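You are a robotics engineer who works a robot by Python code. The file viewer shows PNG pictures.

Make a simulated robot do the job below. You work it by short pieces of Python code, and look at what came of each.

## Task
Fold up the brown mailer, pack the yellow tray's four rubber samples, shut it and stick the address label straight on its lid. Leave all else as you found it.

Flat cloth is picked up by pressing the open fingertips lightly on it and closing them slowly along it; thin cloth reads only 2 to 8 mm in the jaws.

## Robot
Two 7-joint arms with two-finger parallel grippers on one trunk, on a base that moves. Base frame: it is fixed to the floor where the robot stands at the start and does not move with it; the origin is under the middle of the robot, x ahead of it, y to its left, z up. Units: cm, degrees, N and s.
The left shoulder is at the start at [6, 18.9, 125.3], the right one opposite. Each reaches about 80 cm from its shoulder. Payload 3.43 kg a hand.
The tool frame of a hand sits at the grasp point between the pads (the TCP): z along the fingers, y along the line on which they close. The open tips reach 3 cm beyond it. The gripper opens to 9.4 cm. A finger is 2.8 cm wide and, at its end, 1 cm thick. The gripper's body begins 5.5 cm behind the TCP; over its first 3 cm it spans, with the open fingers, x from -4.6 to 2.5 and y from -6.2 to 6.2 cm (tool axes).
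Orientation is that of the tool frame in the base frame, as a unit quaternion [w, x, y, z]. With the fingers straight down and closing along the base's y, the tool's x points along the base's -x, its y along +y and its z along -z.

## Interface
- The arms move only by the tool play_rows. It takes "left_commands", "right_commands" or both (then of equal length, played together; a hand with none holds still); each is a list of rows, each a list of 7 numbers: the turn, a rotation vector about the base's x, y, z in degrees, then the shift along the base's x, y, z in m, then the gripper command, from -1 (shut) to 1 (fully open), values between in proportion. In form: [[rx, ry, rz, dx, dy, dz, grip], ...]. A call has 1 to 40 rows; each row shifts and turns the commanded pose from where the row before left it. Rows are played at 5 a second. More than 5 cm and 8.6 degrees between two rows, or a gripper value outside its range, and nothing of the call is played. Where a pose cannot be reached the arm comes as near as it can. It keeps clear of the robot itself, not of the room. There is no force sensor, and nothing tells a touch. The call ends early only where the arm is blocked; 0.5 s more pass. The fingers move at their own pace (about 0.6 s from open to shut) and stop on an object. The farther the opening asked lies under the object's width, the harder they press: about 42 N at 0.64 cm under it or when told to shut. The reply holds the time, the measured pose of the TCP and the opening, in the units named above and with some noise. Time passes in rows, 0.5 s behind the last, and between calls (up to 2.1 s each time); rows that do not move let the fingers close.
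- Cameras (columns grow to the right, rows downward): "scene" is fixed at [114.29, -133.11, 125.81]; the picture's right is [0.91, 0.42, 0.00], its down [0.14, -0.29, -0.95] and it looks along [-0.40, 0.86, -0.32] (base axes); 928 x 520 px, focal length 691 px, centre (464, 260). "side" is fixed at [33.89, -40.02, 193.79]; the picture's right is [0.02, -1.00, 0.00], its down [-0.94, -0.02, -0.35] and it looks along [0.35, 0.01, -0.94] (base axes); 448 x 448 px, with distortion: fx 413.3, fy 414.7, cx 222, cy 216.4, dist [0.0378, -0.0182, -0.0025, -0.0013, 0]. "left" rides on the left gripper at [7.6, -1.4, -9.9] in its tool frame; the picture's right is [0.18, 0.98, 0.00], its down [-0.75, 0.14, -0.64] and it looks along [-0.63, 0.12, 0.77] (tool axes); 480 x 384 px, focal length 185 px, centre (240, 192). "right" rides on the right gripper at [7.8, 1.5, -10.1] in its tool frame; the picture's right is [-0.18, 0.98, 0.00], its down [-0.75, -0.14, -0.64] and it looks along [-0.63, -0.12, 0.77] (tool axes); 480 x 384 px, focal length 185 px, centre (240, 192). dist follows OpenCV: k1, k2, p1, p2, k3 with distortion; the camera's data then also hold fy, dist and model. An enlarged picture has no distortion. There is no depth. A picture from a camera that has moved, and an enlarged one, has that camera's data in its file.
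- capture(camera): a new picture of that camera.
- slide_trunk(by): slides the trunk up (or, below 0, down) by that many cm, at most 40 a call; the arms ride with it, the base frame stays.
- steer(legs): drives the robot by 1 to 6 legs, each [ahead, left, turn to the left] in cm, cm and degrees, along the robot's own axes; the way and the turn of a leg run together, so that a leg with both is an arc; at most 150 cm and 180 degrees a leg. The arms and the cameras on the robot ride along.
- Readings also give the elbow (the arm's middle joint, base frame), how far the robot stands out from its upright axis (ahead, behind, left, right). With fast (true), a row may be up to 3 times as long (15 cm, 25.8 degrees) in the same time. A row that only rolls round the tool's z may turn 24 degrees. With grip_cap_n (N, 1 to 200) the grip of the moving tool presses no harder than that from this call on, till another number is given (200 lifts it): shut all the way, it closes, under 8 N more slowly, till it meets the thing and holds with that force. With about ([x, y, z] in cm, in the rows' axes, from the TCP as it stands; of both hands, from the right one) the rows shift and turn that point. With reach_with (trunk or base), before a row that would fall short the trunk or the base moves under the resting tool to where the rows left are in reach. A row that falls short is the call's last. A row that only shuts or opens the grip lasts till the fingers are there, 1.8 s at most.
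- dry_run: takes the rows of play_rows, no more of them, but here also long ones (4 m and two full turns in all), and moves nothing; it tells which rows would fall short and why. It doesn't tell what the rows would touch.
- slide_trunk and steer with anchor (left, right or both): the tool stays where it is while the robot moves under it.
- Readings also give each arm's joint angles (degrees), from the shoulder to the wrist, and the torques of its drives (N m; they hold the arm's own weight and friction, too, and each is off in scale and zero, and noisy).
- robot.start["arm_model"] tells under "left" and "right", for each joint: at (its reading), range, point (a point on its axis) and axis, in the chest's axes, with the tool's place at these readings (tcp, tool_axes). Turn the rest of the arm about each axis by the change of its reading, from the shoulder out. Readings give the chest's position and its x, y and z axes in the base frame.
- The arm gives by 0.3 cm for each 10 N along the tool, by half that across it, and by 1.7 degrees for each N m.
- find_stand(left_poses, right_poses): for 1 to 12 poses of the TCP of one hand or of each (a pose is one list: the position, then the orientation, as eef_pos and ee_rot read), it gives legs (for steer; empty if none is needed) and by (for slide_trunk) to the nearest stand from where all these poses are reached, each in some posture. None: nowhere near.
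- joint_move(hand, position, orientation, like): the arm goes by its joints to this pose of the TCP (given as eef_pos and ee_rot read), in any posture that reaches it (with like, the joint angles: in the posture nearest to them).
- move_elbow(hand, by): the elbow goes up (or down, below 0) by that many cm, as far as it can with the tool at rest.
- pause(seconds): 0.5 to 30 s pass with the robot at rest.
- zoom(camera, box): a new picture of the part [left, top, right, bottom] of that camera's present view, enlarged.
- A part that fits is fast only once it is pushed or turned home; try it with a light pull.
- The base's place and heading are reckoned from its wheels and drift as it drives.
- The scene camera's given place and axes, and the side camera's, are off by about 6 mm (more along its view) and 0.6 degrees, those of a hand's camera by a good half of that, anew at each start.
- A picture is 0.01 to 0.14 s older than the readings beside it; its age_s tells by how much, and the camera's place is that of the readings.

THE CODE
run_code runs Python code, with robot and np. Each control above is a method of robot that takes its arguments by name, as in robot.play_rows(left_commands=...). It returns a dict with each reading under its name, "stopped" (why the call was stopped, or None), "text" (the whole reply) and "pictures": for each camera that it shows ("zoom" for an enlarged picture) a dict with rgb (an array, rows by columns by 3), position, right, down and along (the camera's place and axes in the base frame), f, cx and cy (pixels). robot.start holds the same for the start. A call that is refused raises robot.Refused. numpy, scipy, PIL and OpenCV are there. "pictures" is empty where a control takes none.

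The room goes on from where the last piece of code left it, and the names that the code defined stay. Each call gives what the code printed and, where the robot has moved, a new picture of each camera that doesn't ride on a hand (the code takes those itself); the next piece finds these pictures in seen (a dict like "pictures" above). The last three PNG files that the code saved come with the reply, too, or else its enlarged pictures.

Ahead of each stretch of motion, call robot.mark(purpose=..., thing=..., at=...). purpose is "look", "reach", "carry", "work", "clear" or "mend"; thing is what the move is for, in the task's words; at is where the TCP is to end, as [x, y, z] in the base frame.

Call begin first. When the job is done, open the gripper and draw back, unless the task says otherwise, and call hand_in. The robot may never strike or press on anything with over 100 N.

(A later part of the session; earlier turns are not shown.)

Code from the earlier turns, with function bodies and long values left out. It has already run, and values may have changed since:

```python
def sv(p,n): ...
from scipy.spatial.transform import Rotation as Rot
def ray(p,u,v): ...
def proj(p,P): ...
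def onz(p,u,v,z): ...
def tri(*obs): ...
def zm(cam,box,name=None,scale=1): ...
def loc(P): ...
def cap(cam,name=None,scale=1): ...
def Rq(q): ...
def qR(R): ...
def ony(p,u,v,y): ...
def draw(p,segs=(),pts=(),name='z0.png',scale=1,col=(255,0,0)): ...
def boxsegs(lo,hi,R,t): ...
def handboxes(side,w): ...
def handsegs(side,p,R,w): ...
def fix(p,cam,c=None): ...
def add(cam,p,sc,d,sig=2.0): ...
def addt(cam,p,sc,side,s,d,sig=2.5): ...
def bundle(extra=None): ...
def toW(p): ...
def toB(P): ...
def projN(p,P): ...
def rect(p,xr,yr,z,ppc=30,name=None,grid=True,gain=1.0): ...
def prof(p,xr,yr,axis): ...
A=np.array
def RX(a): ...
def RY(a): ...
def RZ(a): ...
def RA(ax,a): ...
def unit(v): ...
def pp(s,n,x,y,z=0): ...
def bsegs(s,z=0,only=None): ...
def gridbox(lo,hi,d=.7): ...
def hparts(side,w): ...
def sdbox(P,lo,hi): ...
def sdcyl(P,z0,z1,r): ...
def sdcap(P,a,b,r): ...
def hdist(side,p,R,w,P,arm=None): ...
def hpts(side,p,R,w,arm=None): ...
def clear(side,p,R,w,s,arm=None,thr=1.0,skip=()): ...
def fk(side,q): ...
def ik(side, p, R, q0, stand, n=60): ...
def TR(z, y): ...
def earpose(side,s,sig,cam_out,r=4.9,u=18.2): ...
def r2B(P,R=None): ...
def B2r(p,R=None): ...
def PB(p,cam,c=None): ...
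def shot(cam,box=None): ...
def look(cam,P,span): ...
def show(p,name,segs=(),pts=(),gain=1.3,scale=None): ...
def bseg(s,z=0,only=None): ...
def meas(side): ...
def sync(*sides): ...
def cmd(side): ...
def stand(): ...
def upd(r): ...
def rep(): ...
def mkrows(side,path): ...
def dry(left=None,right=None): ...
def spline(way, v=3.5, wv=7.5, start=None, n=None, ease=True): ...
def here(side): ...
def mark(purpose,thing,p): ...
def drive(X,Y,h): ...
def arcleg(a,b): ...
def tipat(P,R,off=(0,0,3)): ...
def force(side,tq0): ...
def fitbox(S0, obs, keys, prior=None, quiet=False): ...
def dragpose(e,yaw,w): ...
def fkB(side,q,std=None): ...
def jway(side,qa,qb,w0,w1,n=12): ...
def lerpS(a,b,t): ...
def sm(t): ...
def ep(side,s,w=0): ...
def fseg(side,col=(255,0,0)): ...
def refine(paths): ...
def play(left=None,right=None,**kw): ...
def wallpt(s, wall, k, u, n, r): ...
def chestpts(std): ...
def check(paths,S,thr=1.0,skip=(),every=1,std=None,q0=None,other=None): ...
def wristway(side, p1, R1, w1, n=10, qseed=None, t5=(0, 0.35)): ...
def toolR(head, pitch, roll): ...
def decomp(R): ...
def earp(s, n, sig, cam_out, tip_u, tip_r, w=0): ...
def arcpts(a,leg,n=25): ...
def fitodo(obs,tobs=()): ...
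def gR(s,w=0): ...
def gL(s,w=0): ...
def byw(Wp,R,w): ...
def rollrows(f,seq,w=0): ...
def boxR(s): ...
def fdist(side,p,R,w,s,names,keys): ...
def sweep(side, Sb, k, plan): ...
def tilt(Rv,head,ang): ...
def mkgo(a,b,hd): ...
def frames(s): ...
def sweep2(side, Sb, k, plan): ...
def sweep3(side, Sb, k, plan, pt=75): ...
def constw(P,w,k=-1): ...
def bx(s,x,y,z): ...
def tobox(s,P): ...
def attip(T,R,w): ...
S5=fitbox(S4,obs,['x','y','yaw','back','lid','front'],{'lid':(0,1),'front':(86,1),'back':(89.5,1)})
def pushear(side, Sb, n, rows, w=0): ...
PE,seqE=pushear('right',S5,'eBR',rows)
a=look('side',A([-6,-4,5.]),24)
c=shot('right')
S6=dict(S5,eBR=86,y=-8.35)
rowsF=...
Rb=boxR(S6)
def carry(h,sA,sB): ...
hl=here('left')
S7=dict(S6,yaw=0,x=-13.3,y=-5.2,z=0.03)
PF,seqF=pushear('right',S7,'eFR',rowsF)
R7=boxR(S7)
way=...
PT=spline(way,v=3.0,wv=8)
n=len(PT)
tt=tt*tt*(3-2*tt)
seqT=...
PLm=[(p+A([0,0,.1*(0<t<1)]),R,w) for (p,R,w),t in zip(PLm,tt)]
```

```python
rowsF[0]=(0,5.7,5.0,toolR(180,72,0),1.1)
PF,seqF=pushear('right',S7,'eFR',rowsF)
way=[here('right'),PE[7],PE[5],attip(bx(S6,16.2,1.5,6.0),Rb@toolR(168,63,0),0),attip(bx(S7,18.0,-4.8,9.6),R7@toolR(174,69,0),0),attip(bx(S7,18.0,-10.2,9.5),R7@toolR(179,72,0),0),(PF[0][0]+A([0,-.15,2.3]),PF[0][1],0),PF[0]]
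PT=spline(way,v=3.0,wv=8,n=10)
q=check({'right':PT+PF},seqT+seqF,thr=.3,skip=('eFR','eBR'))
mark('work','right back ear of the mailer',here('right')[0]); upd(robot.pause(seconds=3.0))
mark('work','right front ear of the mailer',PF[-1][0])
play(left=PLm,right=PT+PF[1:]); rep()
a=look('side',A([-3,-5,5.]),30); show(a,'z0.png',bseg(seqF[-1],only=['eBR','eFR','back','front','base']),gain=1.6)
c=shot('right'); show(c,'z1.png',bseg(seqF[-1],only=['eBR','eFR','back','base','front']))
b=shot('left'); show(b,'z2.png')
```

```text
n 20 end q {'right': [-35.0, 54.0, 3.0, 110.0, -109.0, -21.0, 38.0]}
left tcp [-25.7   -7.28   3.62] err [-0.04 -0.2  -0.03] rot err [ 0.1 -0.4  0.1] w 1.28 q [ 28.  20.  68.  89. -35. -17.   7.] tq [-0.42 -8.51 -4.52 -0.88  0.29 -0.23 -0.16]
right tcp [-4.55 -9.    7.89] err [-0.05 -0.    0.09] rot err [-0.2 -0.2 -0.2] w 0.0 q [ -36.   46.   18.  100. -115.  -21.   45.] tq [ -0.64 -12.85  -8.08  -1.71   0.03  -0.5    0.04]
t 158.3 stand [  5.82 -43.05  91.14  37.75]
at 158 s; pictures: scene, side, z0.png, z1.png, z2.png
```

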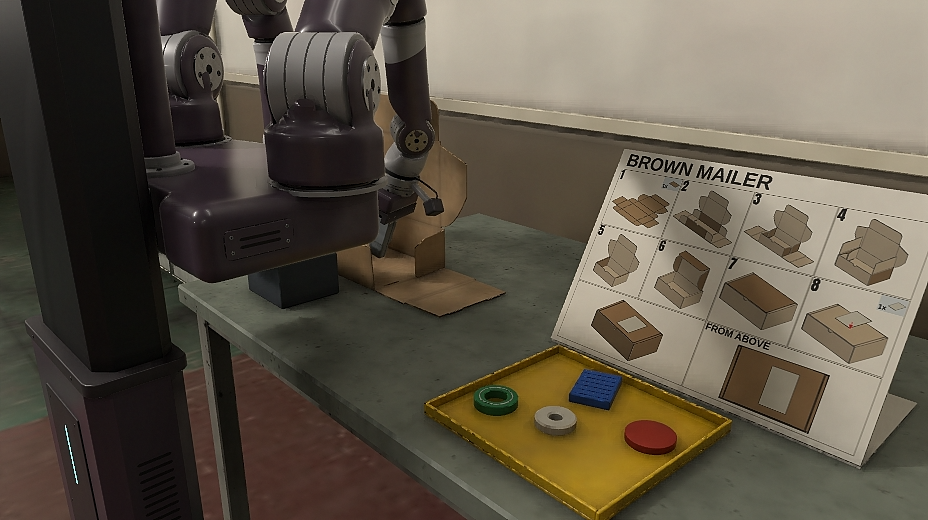

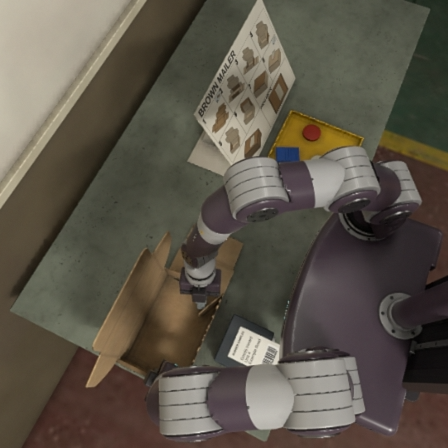

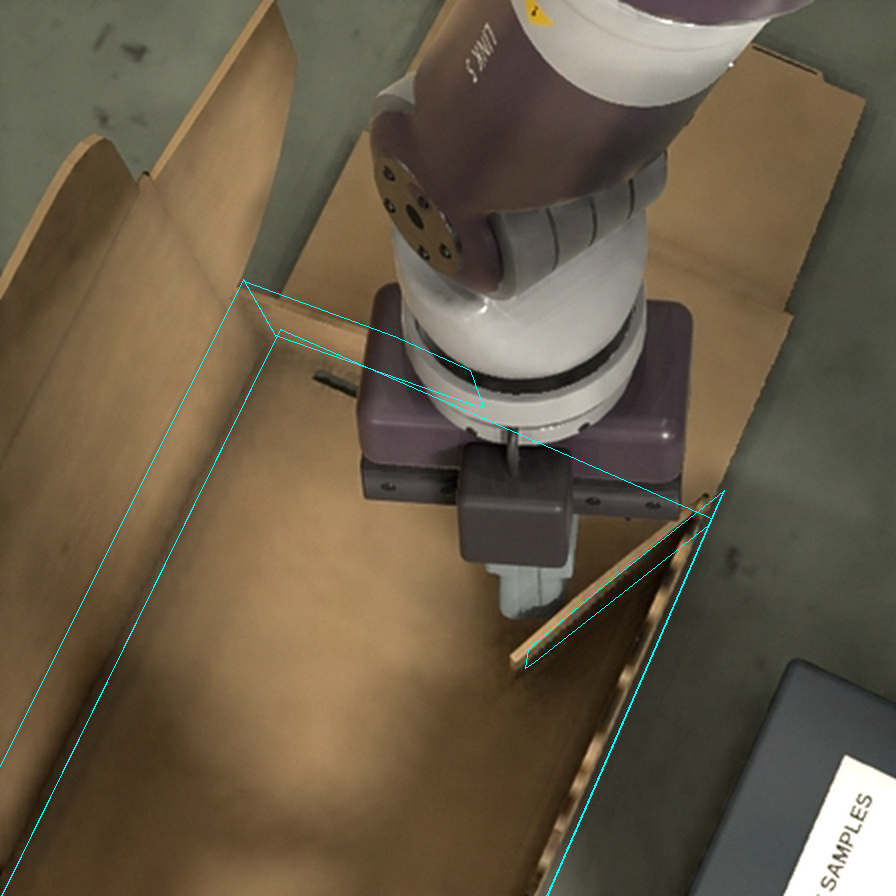

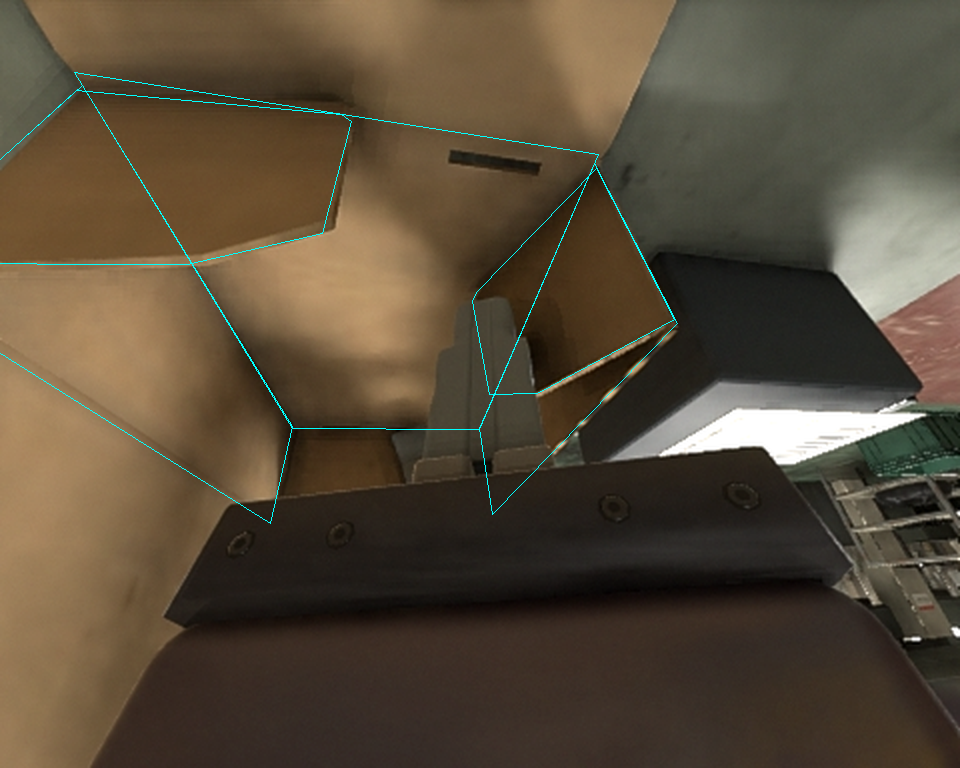

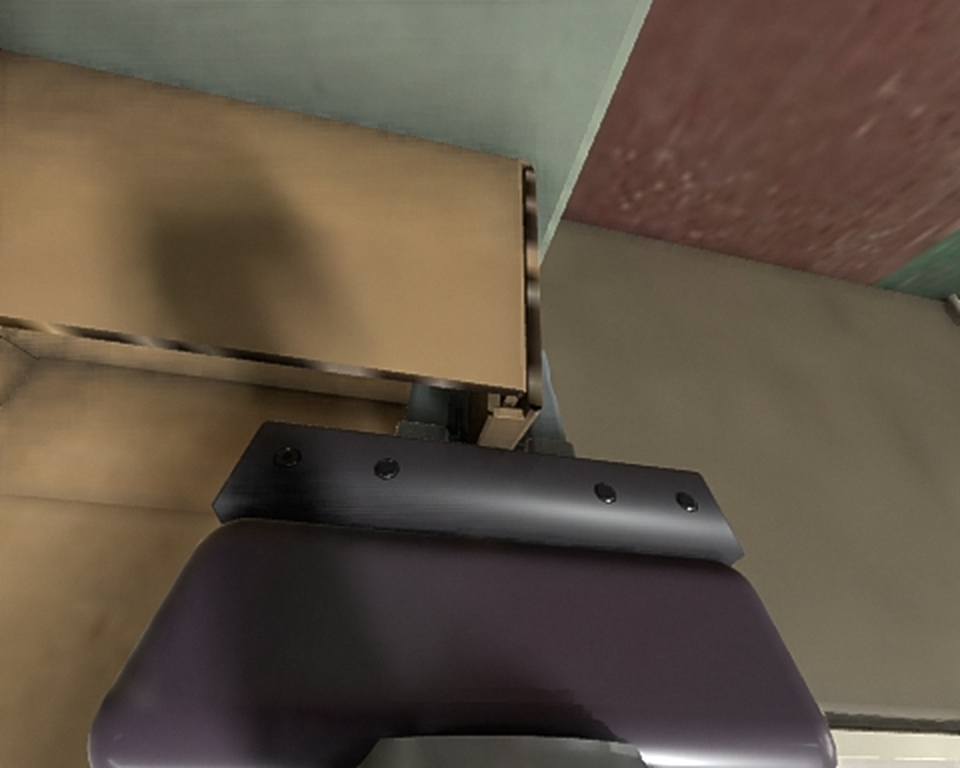

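```python
c1=shot('right',[0,20,200,180]); show(c1,'z0.png',gain=1.8)
c2=shot('right',[140,30,220,94]); show(c2,'z1.png',gain=1.8)
```

```text
at 158 s; pictures: z0.png, z1.png
```

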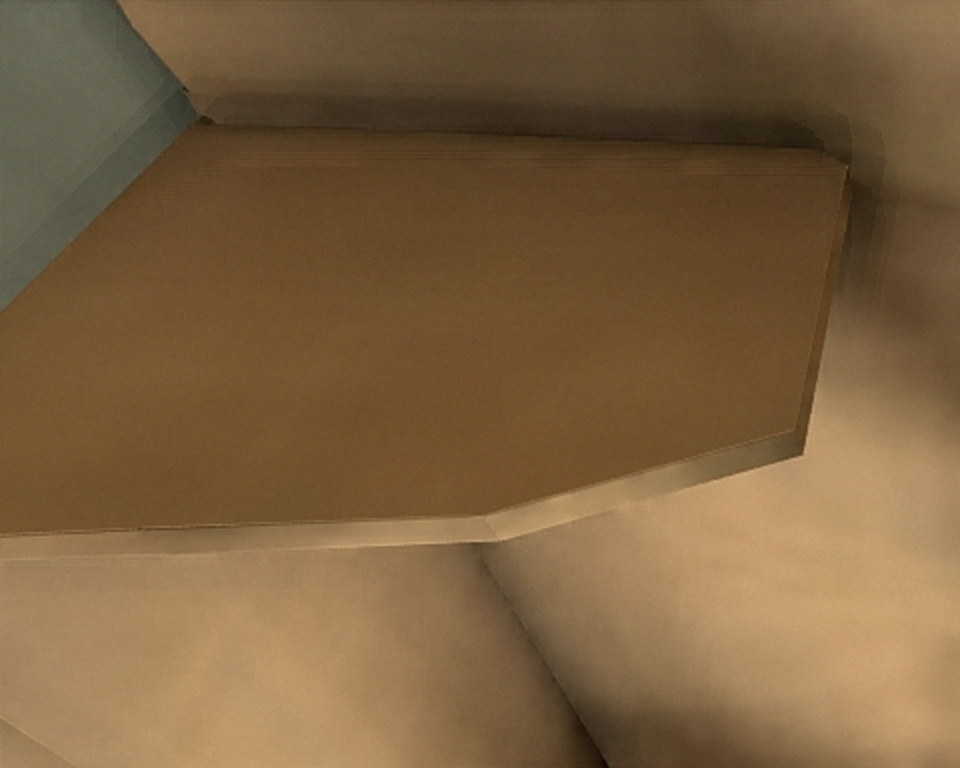

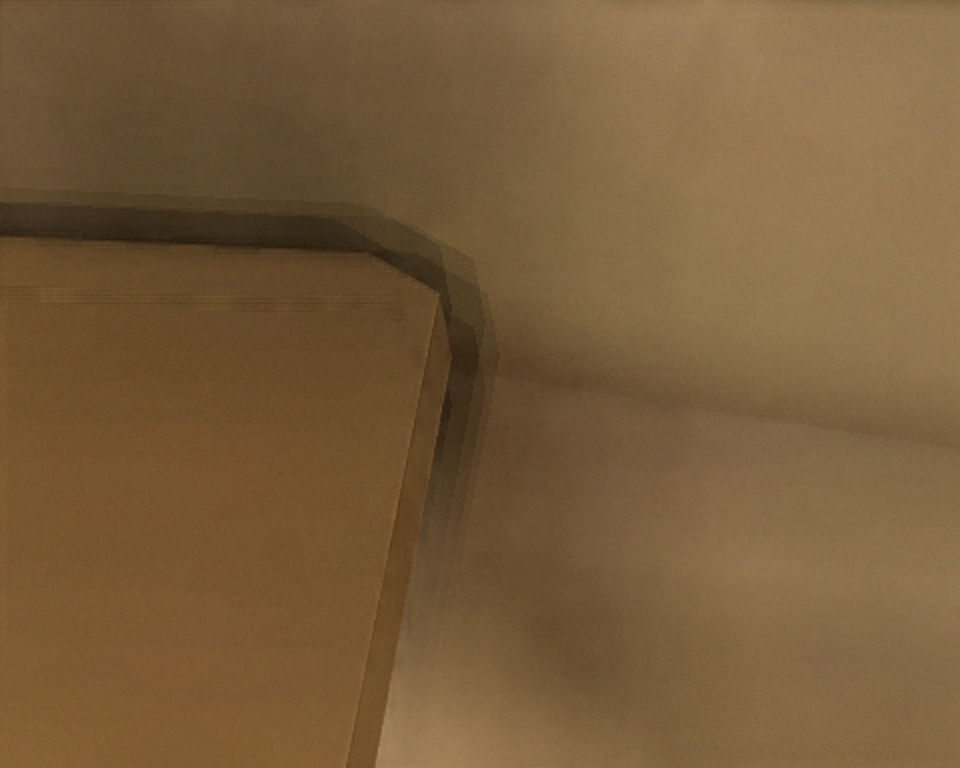

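```python
obs=[(c1,2,{('eBR',12.22,8.45,-.15):(205,120),('eBR',19.6,8.45,-.15):(822,150),('eBR',19.95,8.8,-.15):(848,165),('eBR',19.95,14.12,-.15):(795,430),('eBR',17.42,15.35,-.15):(487,515)}),
     (c,2,{('base',11.9,-4.32):(495,162),('front',12.22,-15.85,0):(678,326),('base',12.53,-8.13):(598,156)})]
S8=fitbox(dict(S7,eFR=152),obs,['x','y','yaw','eBR','back','front'],{'back':(89,1.5),'front':(86,1),'yaw':(0,.6)})
obs=[(a,2,{('back',12.22,15.95,0):(240,284),('eFR',19.95,-14.12,0):(512,660),('oR',20.37,-8.25):(793,316),('iR',28.6,-7.55):(864,101),('tuck',11,31.79,0):(146,180)})]
fitbox(S8,obs,['x','y','yaw','eFR'])
```

```text
{'x': -13.4, 'y': -5.38, 'yaw': 0.46, 'eBR': 84.39, 'back': 90.62, 'front': 86.12} res [-0.23  0.07  0.03  0.01  0.02 -0.    0.04 -0.01 -0.06  0.    0.05  0.01  0.01 -0.03  0.13  0.12  0.11  0.01  0.08]
{'x': -13.56, 'y': -4.7, 'yaw': -0.48, 'eFR': 153.43} res [-0.12 -0.02  0.09 -0.07 -0.    0.02  0.13  0.01 -0.1   0.04]
at 158 s; pictures: none, as the robot has not moved
```

```python
S8=dict(S8,x=-13.4,y=-5.3,yaw=0.1,eFR=86,z=0)
def tiltS(s,th): return dict(s,pitch=-th,z=24.9*np.sin(np.radians(th)),x=s['x']-24.9*(1-np.cos(np.radians(th))))
def sweep4(side,Sb,k,plan):
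    # rows: beta,gamma,lean,pitch,rho,y,('w',opening)|('g',gap)
    c='L' if k<0 else 'R'; out=[];seq=[]
    for row in plan:
        be,ga,ln,pt,rho,yy,(mode,val)=row[:7]; s=dict(tiltS(Sb,row[7]) if len(row)>7 else Sb); s.pop('g'+c,None); s['o'+c]=be; s['s'+c]=min(ga,91); s['i'+c]=ga-s['s'+c]
        R=RZ(Sb['yaw'])@RY(k*ln)@toolR(90,pt,0); inn=RZ(Sb['yaw'])@A([-k,0,0.]); sg=1 if R[:,1]@inn>0 else -1; keys=('f+','g+') if sg>0 else ('f-','g-')
        nrm=frames(s)['i'+c][0][:,2]; no=frames(s)['o'+c][0][:,2]; P=pp(s,'i'+c,k*(20.99+rho),yy,-.15); ww=val if mode=='w' else 3
        for it in range(1 if mode=='w' else 5):
            p=P-R@A([0,sg*(ww/2+(1. if be+ga<130 else .5 if be+ga<160 else 0)),3])-4.0*nrm
            for j in range(40):
                d=fdist(side,p,R,max(ww,.01),s,['i'+c],keys); p=p+nrm*d*.9
                if abs(d)<.01: break
            if mode=='g': g=-((p+R@A([0,-sg*ww/2,3])-pp(s,'o'+c,k*18,0,-.15))@no); ww+=val-g
        out.append((p,R,ww)); seq.append(s)
    return out,seq
W0=('w',0)
planA=[(0,0,52,76,5.6,-1,W0,6.2),(6,0,52,76,5.4,-1,W0,4.5),(16,0,52,76,5.3,-1,W0,2),(29,0,51,76,5.2,-1,W0,0),(41,0,49,76,5.1,-1,W0),(53,0,45,76,5.0,-1,W0),(63,0,39,75,5.0,-1,W0)]
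PA,seqA=sweep4('right',S8,1,planA)
for p in PA: print(p[0].round(2),tobox(S8,p[0]+3*p[1][:,2]).round(2))
R8=boxR(S8); RA0=PA[0][1]; TA=tobox(S8,PA[0][0]+3*RA0[:,2])
way=[here('right'),PF[7],PF[5],attip(bx(S8,17,-2.2,6.2),sm(PF[5][1],RA0,.15) if 0 else Rot.from_rotvec(Rot.from_matrix(RA0@PF[5][1].T).as_rotvec()*.12).as_matrix()@PF[5][1],0),
     attip(bx(S8,26,-1.5,7.0),Rot.from_rotvec(Rot.from_matrix(RA0@PF[5][1].T).as_rotvec()*.55).as_matrix()@PF[5][1],0),
     attip(bx(S8,31.5,-1,4.6),Rot.from_rotvec(Rot.from_matrix(RA0@PF[5][1].T).as_rotvec()*.9).as_matrix()@PF[5][1],0),attip(bx(S8,31,-1,1.6),RA0,0),attip(bx(S8,TA[0],-1,1.45),RA0,0)]
PT=spline(way,v=3.5,wv=8); n=len(PT); print(n,TA)
th=np.interp(np.arange(n),[0,n-7,n-4,n-3,n],[0,0,5,6.2,6.2])
seqT=[dict(tiltS(S8,t),eFR=max(86,152-25*(i+1))) for i,t in enumerate(th)]
hl=here('left'); PLm=[carry(hl,S8,s) for s in seqT+seqA[1:]]
for i,p in enumerate(PT): print(i,tobox(S8,p[0]+3*p[1][:,2]).round(1),round(th[i],1))
qA=check({'right':PT+PA[1:]},seqT+seqA[1:],thr=1.2,skip=())
r=dry(right=PT+PA[1:],left=PLm)
```

```text
[16.09 -6.97  3.39] [27.19 -1.    1.6 ]
[15.94 -6.97  3.8 ] [27.04 -1.    2.01]
[15.59 -6.98  4.82] [26.69 -1.    3.03]
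[14.5  -6.98  6.87] [25.64 -1.    5.04]
[12.65 -6.98  9.71] [23.85 -1.    7.8 ]
[10.25 -6.98 12.06] [21.59 -1.   10.01]
[ 7.99 -7.04 13.69] [19.56 -1.   11.44]
18 [27.19 -1.    1.6 ]
0 [ 9.4 -2.9  5.1] 0.0
1 [12.6 -2.5  5.1] 0.0
2 [15.3 -2.3  5.6] 0.0
3 [17.1 -2.2  6.2] 0.0
4 [18.9 -2.1  6.4] 0.0
5 [20.5 -2.   6.5] 0.0
6 [22.  -1.8  6.7] 0.0
7 [23.4 -1.7  6.8] 0.0
8 [24.7 -1.6  6.9] 0.0
9 [26.  -1.5  7. ] 0.0
10 [27.5 -1.4  6.9] 0.0
11 [29.  -1.3  6.6] 0.0
12 [30.3 -1.2  6.1] 1.7
13 [31.2 -1.1  5.4] 3.3
14 [31.5 -1.   4.5] 5.0
15 [31.3 -1.   2.4] 6.2
16 [28.7 -1.   1.5] 6.2
17 [27.2 -1.   1.4] 6.2
0 [('right', {'eFR:f+': -0.3})]
1 [('right', {'eFR:f+': 0.2})]
2 [('right', {'eFR:f-': 1.1})]
16 [('right', {'iR:g+': 1.1, 'table': 0.3})]
17 [('right', {'iR:g+': -0.0, 'table': 0.3})]
18 [('right', {'iR:g+': -0.1, 'table': 0.9})]
19 [('right', {'iR:g+': -0.1})]
23 [('right', {'iR:f+': -0.1})]
n 24 end q {'right': [-8.0, 26.0, 37.0, 120.0, -56.0, -43.0, 69.0]}
dry: every row is in reach
at 158 s; pictures: scene, side
```

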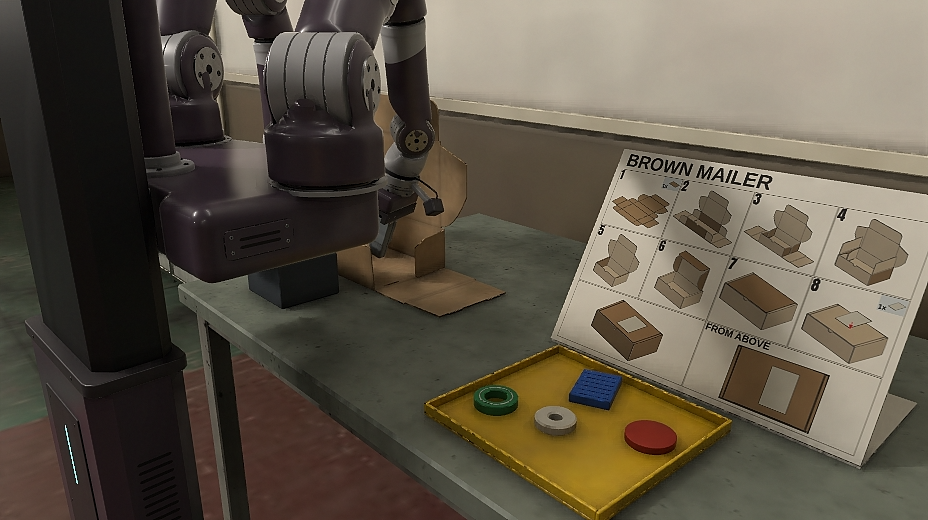

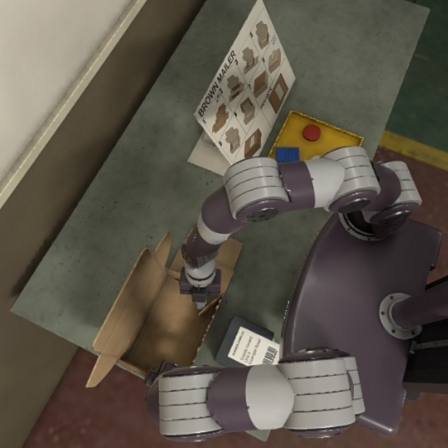

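```python
planA=[(0,0,52,76,5.0,-1,W0,7.5),(6,0,52,76,4.9,-1,W0,5.3),(16,0,52,76,4.9,-1,W0,2.5),(29,0,51,76,4.9,-1,W0,0),(41,0,49,76,4.9,-1,W0),(53,0,45,76,5.0,-1,W0),(63,0,39,75,5.0,-1,W0)]
PA,seqA=sweep4('right',S8,1,planA)
for p in PA: print(tobox(S8,p[0]+3*p[1][:,2]).round(2))
way[-2]=attip(bx(S8,30.8,-1,2.0),RA0,0); PT=spline(way[:-1],v=3.5,wv=8); n=len(PT)
th=np.interp(np.arange(n),[0,n-6,n-2,n-1],[0,0,6.5,7.5])
seqT=[dict(tiltS(S8,t),eFR=max(86,152-25*(i+1))) for i,t in enumerate(th)]
PLm=[carry(hl,S8,s) for s in seqT]
qA=check({'right':PT},seqT,thr=1.0,skip=())
mark('work','right front ear of the mailer',here('right')[0]); upd(robot.pause(seconds=3.0))
mark('reach','right side flap of the mailer',PT[-1][0])
play(left=PLm,right=PT); rep()
a=look('side',A([2,-5,5.]),36); show(a,'z0.png',bseg(seqT[-1],only=['eBR','eFR','back','front','base','oR','iR']),gain=1.5)
c=shot('right'); show(c,'z1.png',bseg(seqT[-1],only=['eBR','eFR','back','base','front','oR','iR']))
d=look('scene',A([8,-5,4.]),36); show(d,'z2.png',bseg(seqT[-1],only=['eBR','eFR','oR','iR']))
```

```text
[26.57 -1.    2.13]
[26.55 -1.    2.25]
[26.32 -1.    3.13]
[25.4  -1.    4.85]
[23.7  -1.    7.67]
[21.59 -1.   10.01]
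[19.56 -1.   11.44]
0 [('right', {'eFR:f+': -0.3})]
1 [('right', {'eFR:f+': 0.1})]
16 [('right', {'table': 0.9})]
n 17 end q {'right': [25.0, 61.0, 25.0, 107.0, -87.0, -53.0, 63.0]}
left tcp [-26.29  -7.35   3.69] err [-0.16 -0.26  0.02] rot err [-0.   0.   0.1] w 1.28 q [ 33.  30.  54.  96. -55. -21.  22.] tq [ -0.84 -10.55  -6.23  -1.86   0.2   -0.65  -0.1 ]
right tcp [19.51 -6.96  3.6 ] err [-0.19  0.   -0.19] rot err [-0.3  0.2  0.2] w 0.0 q [ 24.  58.  29. 104. -87. -53.  64.] tq [ -0.46 -12.16  -4.58   0.86  -0.21  -1.1   -0.01]
t 165.9 stand [  5.82 -43.04  91.14  37.78]
at 166 s; pictures: scene, side, z0.png, z1.png, z2.png
```

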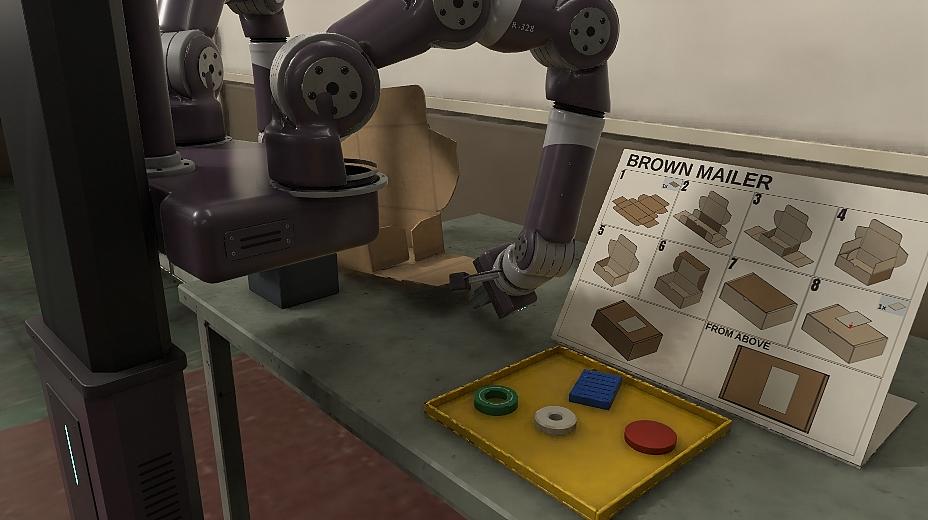

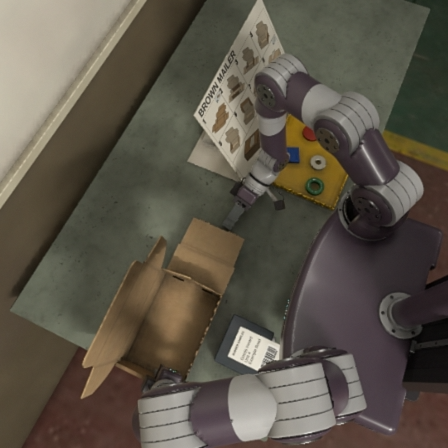

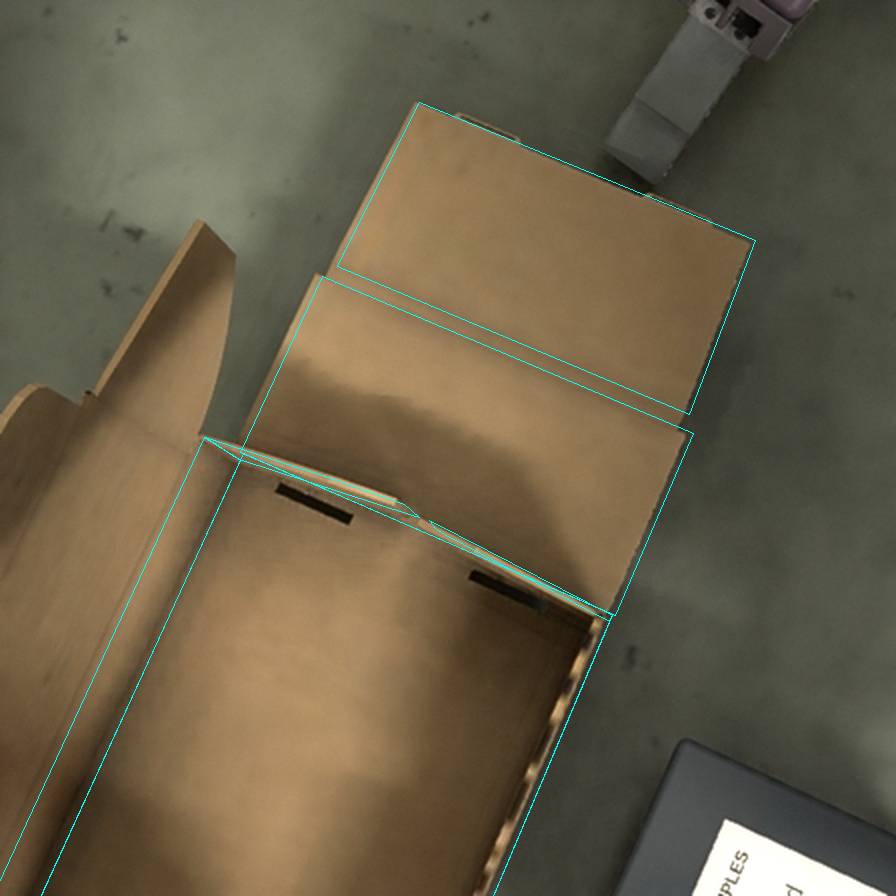

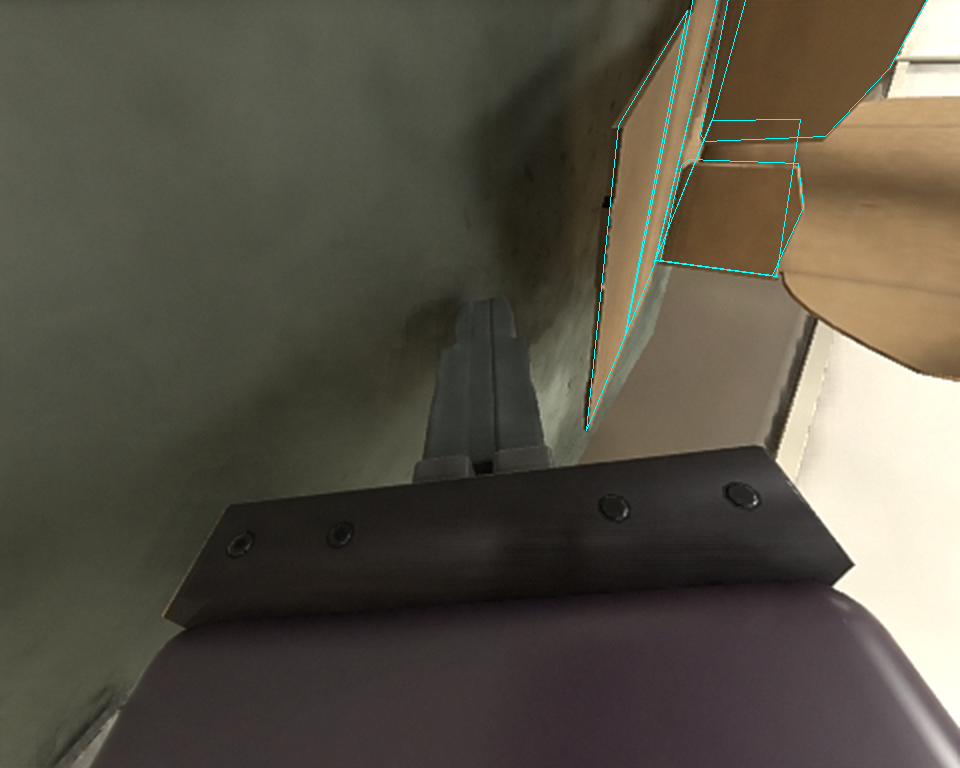

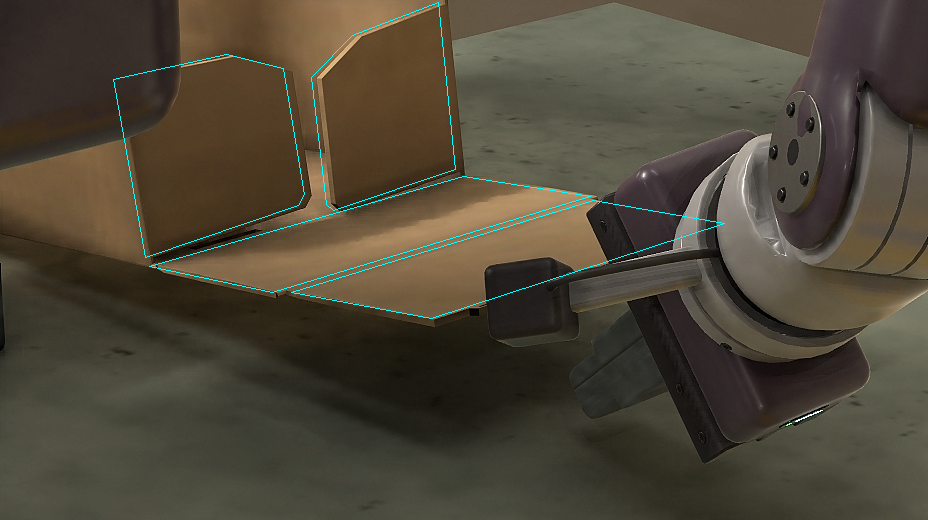

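```python
p0=here('right')
PAi=[((p0[0]+PA[0][0])/2+A([0,0,-.25]),PA[0][1],0),(PA[0][0]+A([0,0,-.2]),PA[0][1],0)]+PA[1:]
seqAi=[seqA[0],seqA[0]]+seqA[1:]
PLm=[carry(hl,S8,s) for s in seqAi]
mark('work','right side wall of the mailer',PA[-1][0])
play(left=PLm,right=PAi); rep()
s=seqA[-1]
a=look('side',A([2,-4,9.]),28); show(a,'z0.png',bseg(s,only=['eBR','eFR','back','front','base','oR','iR','dR']),gain=1.5)
c=shot('right'); show(c,'z1.png',bseg(s,only=['eBR','eFR','back','base','front','oR','iR','dR']))
d=look('scene',A([3,-4,8.]),36); show(d,'z2.png')
```

```text
left tcp [-25.81  -7.24   3.66] err [-0.14 -0.16  0.01] rot err [-0.  -0.5  0.3] w 1.28 q [ 28.  21.  66.  91. -34. -18.   6.] tq [-1.2  -8.89 -5.18 -0.82  0.11 -0.54 -0.17]
right tcp [ 7.85 -6.79 13.61] err [-0.13  0.25 -0.08] rot err [-0.2  0.2  0.2] w 0.0 q [ -8.  28.  32. 122. -55. -43.  69.] tq [ -0.1  -10.14  -6.9   -0.9   -0.12  -1.12   0.04]
t 168.1 stand [  5.81 -43.13  91.14  37.57]
at 168 s; pictures: scene, side, z0.png, z1.png, z2.png
```

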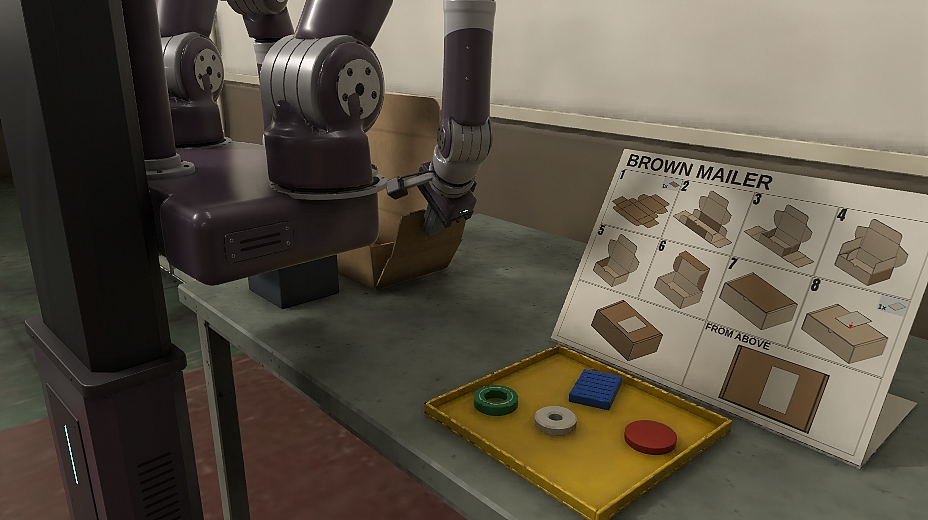

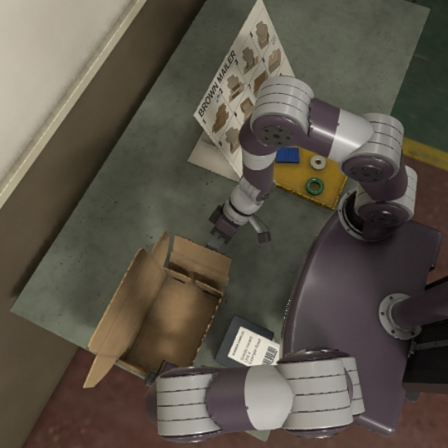

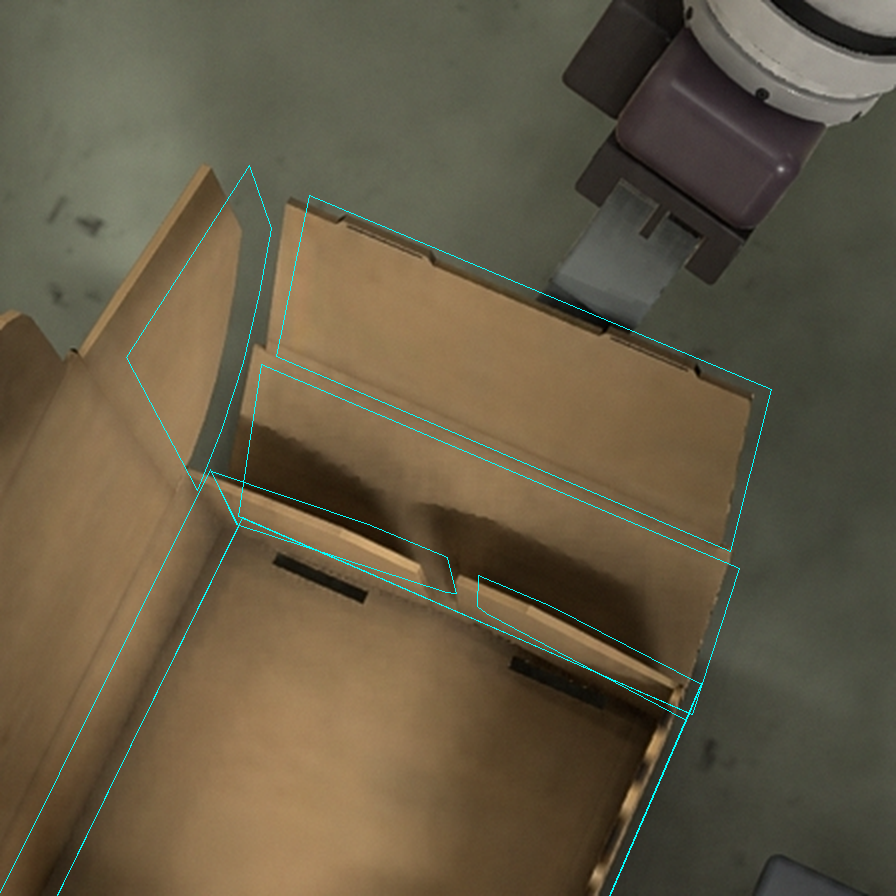

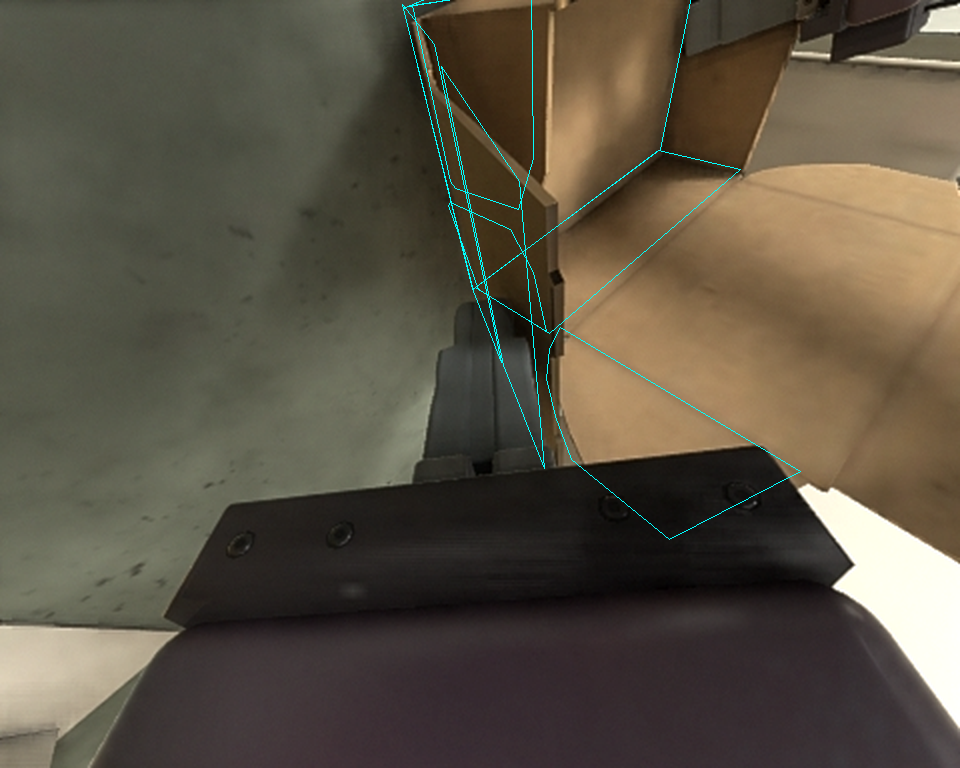

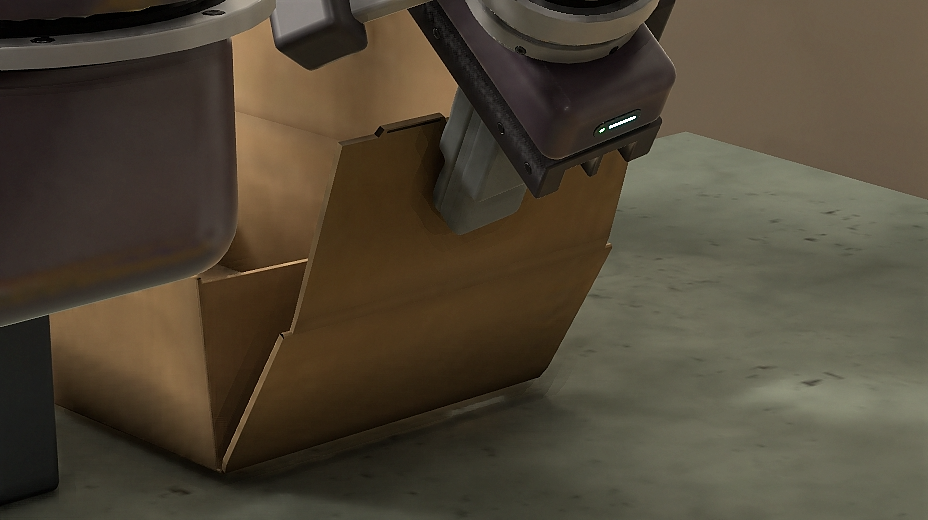

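```python
S9=dict(S8,back=88,eBR=89,eFR=89,y=-5.15)
planB=[(72,2,34,75,5.0,-1,W0),(80,5,29,75,4.9,-1,W0),(86,12,25,75,4.8,-1,W0),(90,24,22,75,4.7,-1,('w',1.6)),(90,39,21,75,4.6,-1,('w',4.2)),(90,54,20,75,4.7,-1,('g',1.7)),(90,66,19,75,4.9,-1,('g',1.4)),(90,76,18,75,5.1,-1,('g',.9)),(90,83,17,75,5.2,-1,('g',.3)),(90,87,17,75,5.2,-1,('g',0))]
PB_,seqB=sweep4('right',S9,1,planB)
for p in PB_: print(tobox(S9,p[0]+3*p[1][:,2]).round(2),round(p[2],2))
qB=check({'right':PB_},seqB,thr=1.2,skip=('iR','sR'))
r=dry(right=PB_)
```

```text
[17.49 -1.   12.4 ] 0
[15.53 -1.   12.86] 0
[13.57 -1.   12.96] 0
[12.4  -1.   12.34] 1.6
[12.48 -1.   11.21] 4.2
[11.72 -1.   10.48] 5.66
[11.13 -1.    9.53] 6.25
[10.34 -1.    8.79] 6.82
[ 9.89 -1.    8.22] 6.45
[ 9.71 -1.    7.84] 6.21
7 [('right', {'eFR:f-': 1.0, 'oR:f-': 0.8})]
8 [('right', {'eFR:f-': 0.4, 'oR:f-': 0.2})]
9 [('right', {'eFR:f-': 0.1, 'eBR:f-': 0.9, 'oR:f-': -0.1})]
n 10 end q {'right': [-40.0, 28.0, 38.0, 101.0, -16.0, -10.0, 59.0]}
dry: every row is in reach
at 168 s; pictures: scene, side
```

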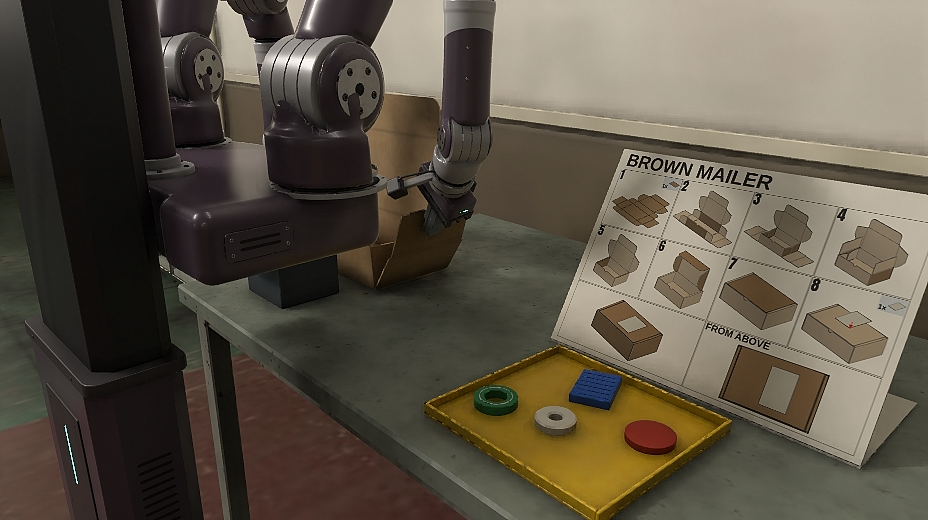

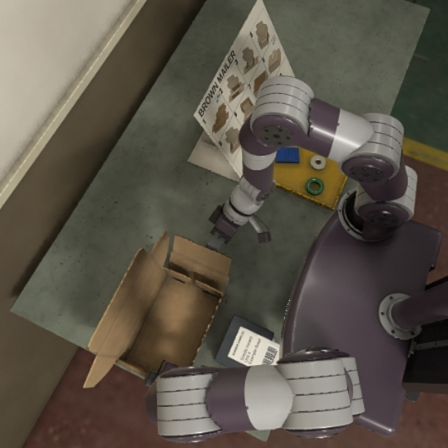

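```python
mark('work','right side wall of the mailer',PB_[5][0])
play(right=PB_[:6]); rep()
s=seqB[5]
a=look('side',A([-2,-5,8.]),28); show(a,'z0.png',bseg(s,only=['back','front','base','oR','iR']),gain=1.5)
c=shot('right'); show(c,'z1.png',bseg(s,only=['back','base','front','oR','iR']))
d=look('scene',A([-1,-6,7.]),30); show(d,'z2.png')
```

```text
left tcp [-25.85  -7.42   3.66] err [-0.18 -0.34  0.01] rot err [ 0.  -0.4  0.1] w 1.28 q [ 28.  20.  66.  91. -34. -18.   5.] tq [-1.06 -9.36 -5.68 -1.43  0.23 -0.69 -0.22]
right tcp [-0.85 -6.71 13.21] err [-0.17  0.19  0.01] rot err [-0.1  0.6 -0.2] w 5.62 q [-36.  26.  30. 113. -27. -15.  67.] tq [ -0.71 -10.4   -7.68  -2.54  -0.17  -1.13  -0.01]
t 169.6 stand [  5.55 -43.13  91.14  37.56]
at 170 s; pictures: scene, side, z0.png, z1.png, z2.png
```

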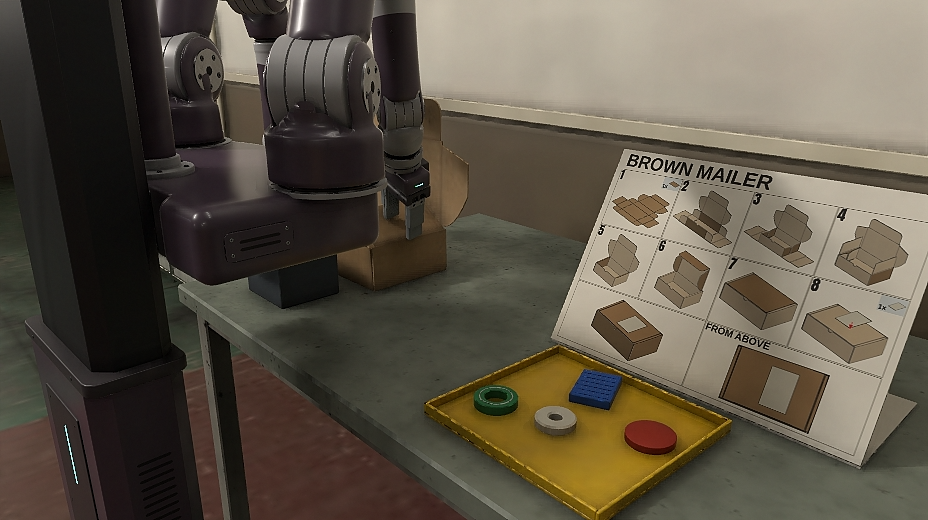

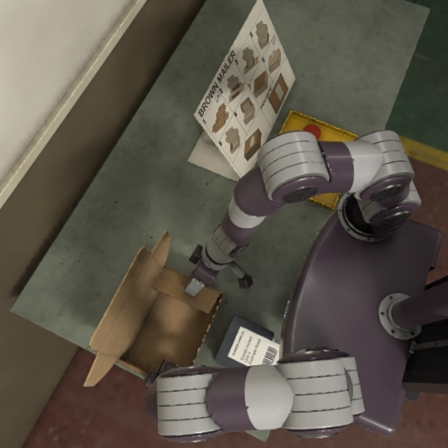

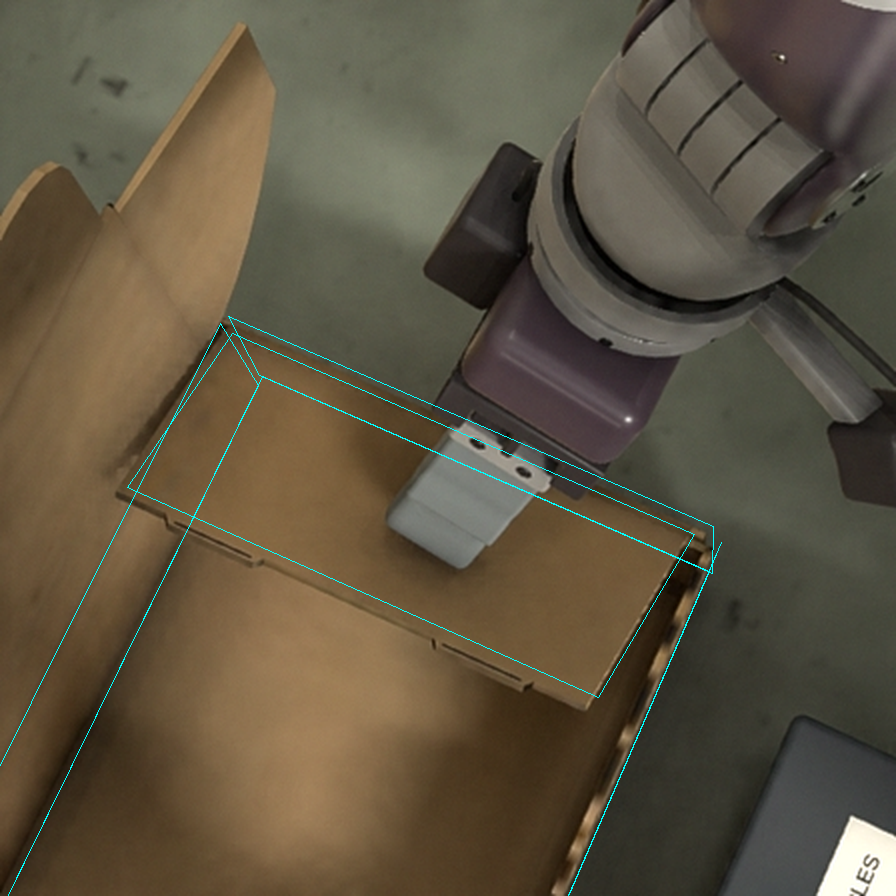

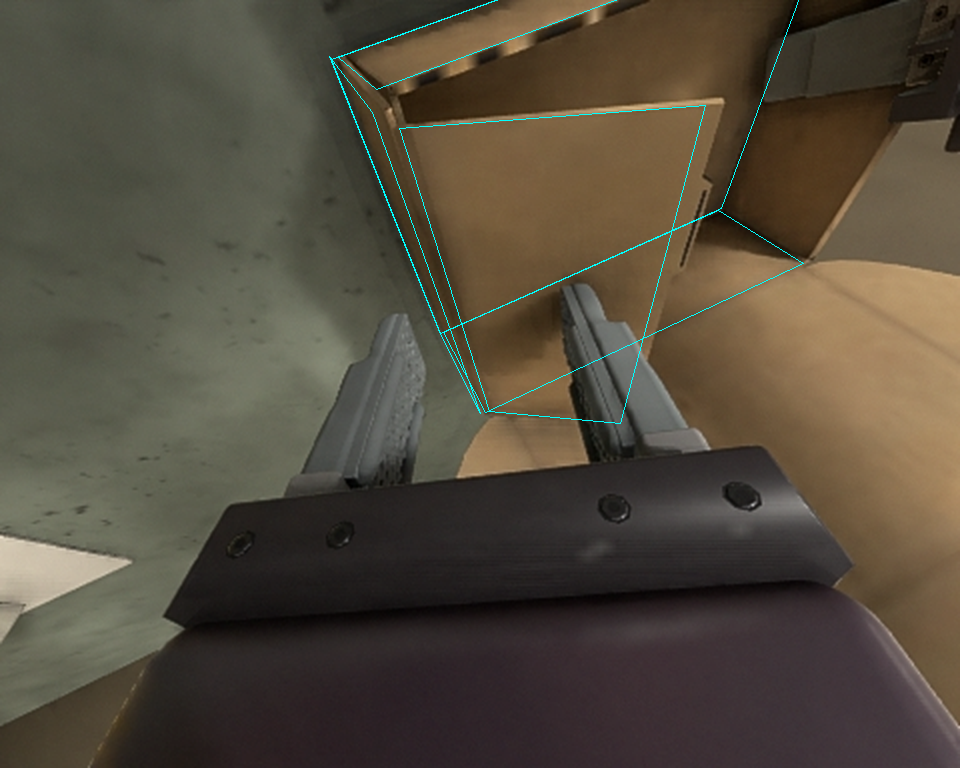

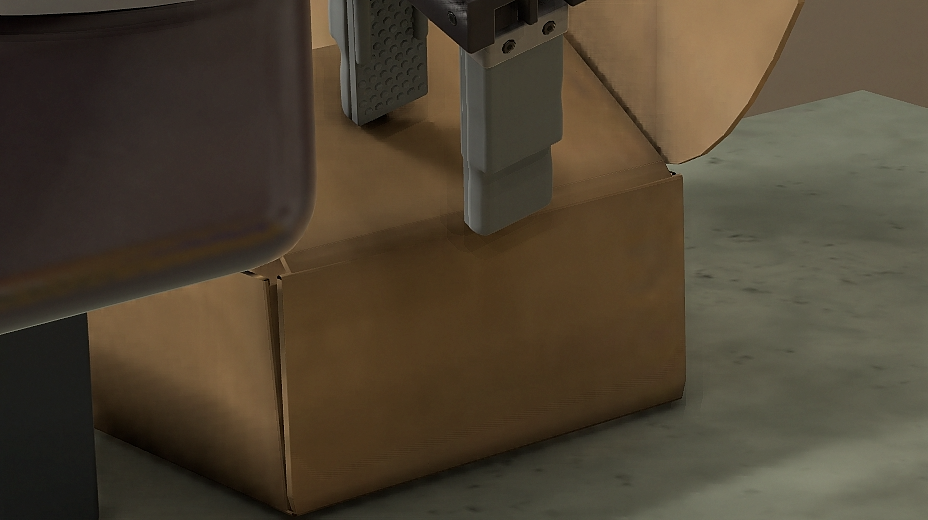

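```python
S9b=dict(S9,x=S9['x']-.1)
planC=[(90,66,19,75,4.9,-1,('g',1.4)),(90,76,18,75,5.1,-1,('g',.9)),(90,83,17,75,5.2,-1,('g',.3)),(90,88,17,75,5.2,-1,('g',0)),(90,94,17,75,5.2,-1,('g',0)),(90,100,17,75,5.2,-1,('g',0))]
PC,seqC=sweep4('right',S9b,1,planC)
PC=PC[:3]+constw(PC[3:],6.1,1)
for p in PC: print(tobox(S9b,p[0]+3*p[1][:,2]).round(2),round(p[2],2))
mark('work','right side wall of the mailer',PC[-1][0])
play(right=PC); rep()
s=seqC[-1]
c=shot('right'); show(c,'z0.png',bseg(s,only=['back','base','front','oR','iR']))
c2=shot('right',[160,50,280,146]); show(c2,'z1.png')
```

```text
[11.13 -1.    9.53] 6.25
[10.34 -1.    8.79] 6.82
[ 9.89 -1.    8.22] 6.45
[ 9.76 -1.    7.71] 6.1
[ 9.76 -1.    7.11] 6.1
[ 9.76 -1.    6.56] 6.1
left tcp [-25.9   -7.42   3.68] err [-0.23 -0.34  0.03] rot err [ 0.1 -0.1  0.2] w 1.28 q [ 28.  20.  66.  90. -34. -18.   5.] tq [-1.99 -9.28 -4.37 -0.56 -0.17 -1.52 -0.25]
right tcp [-3.07 -6.89  9.57] err [-0.18  0.01  0.24] rot err [ 0.  -0.3  0.1] w 6.15 q [-40.  31.  35. 102. -12. -11.  55.] tq [ -1.57 -11.19  -8.25  -3.3   -0.14  -1.41   0.13]
t 171.2 stand [  5.59 -43.16  91.14  37.56]
at 171 s; pictures: scene, side, z0.png, z1.png
```

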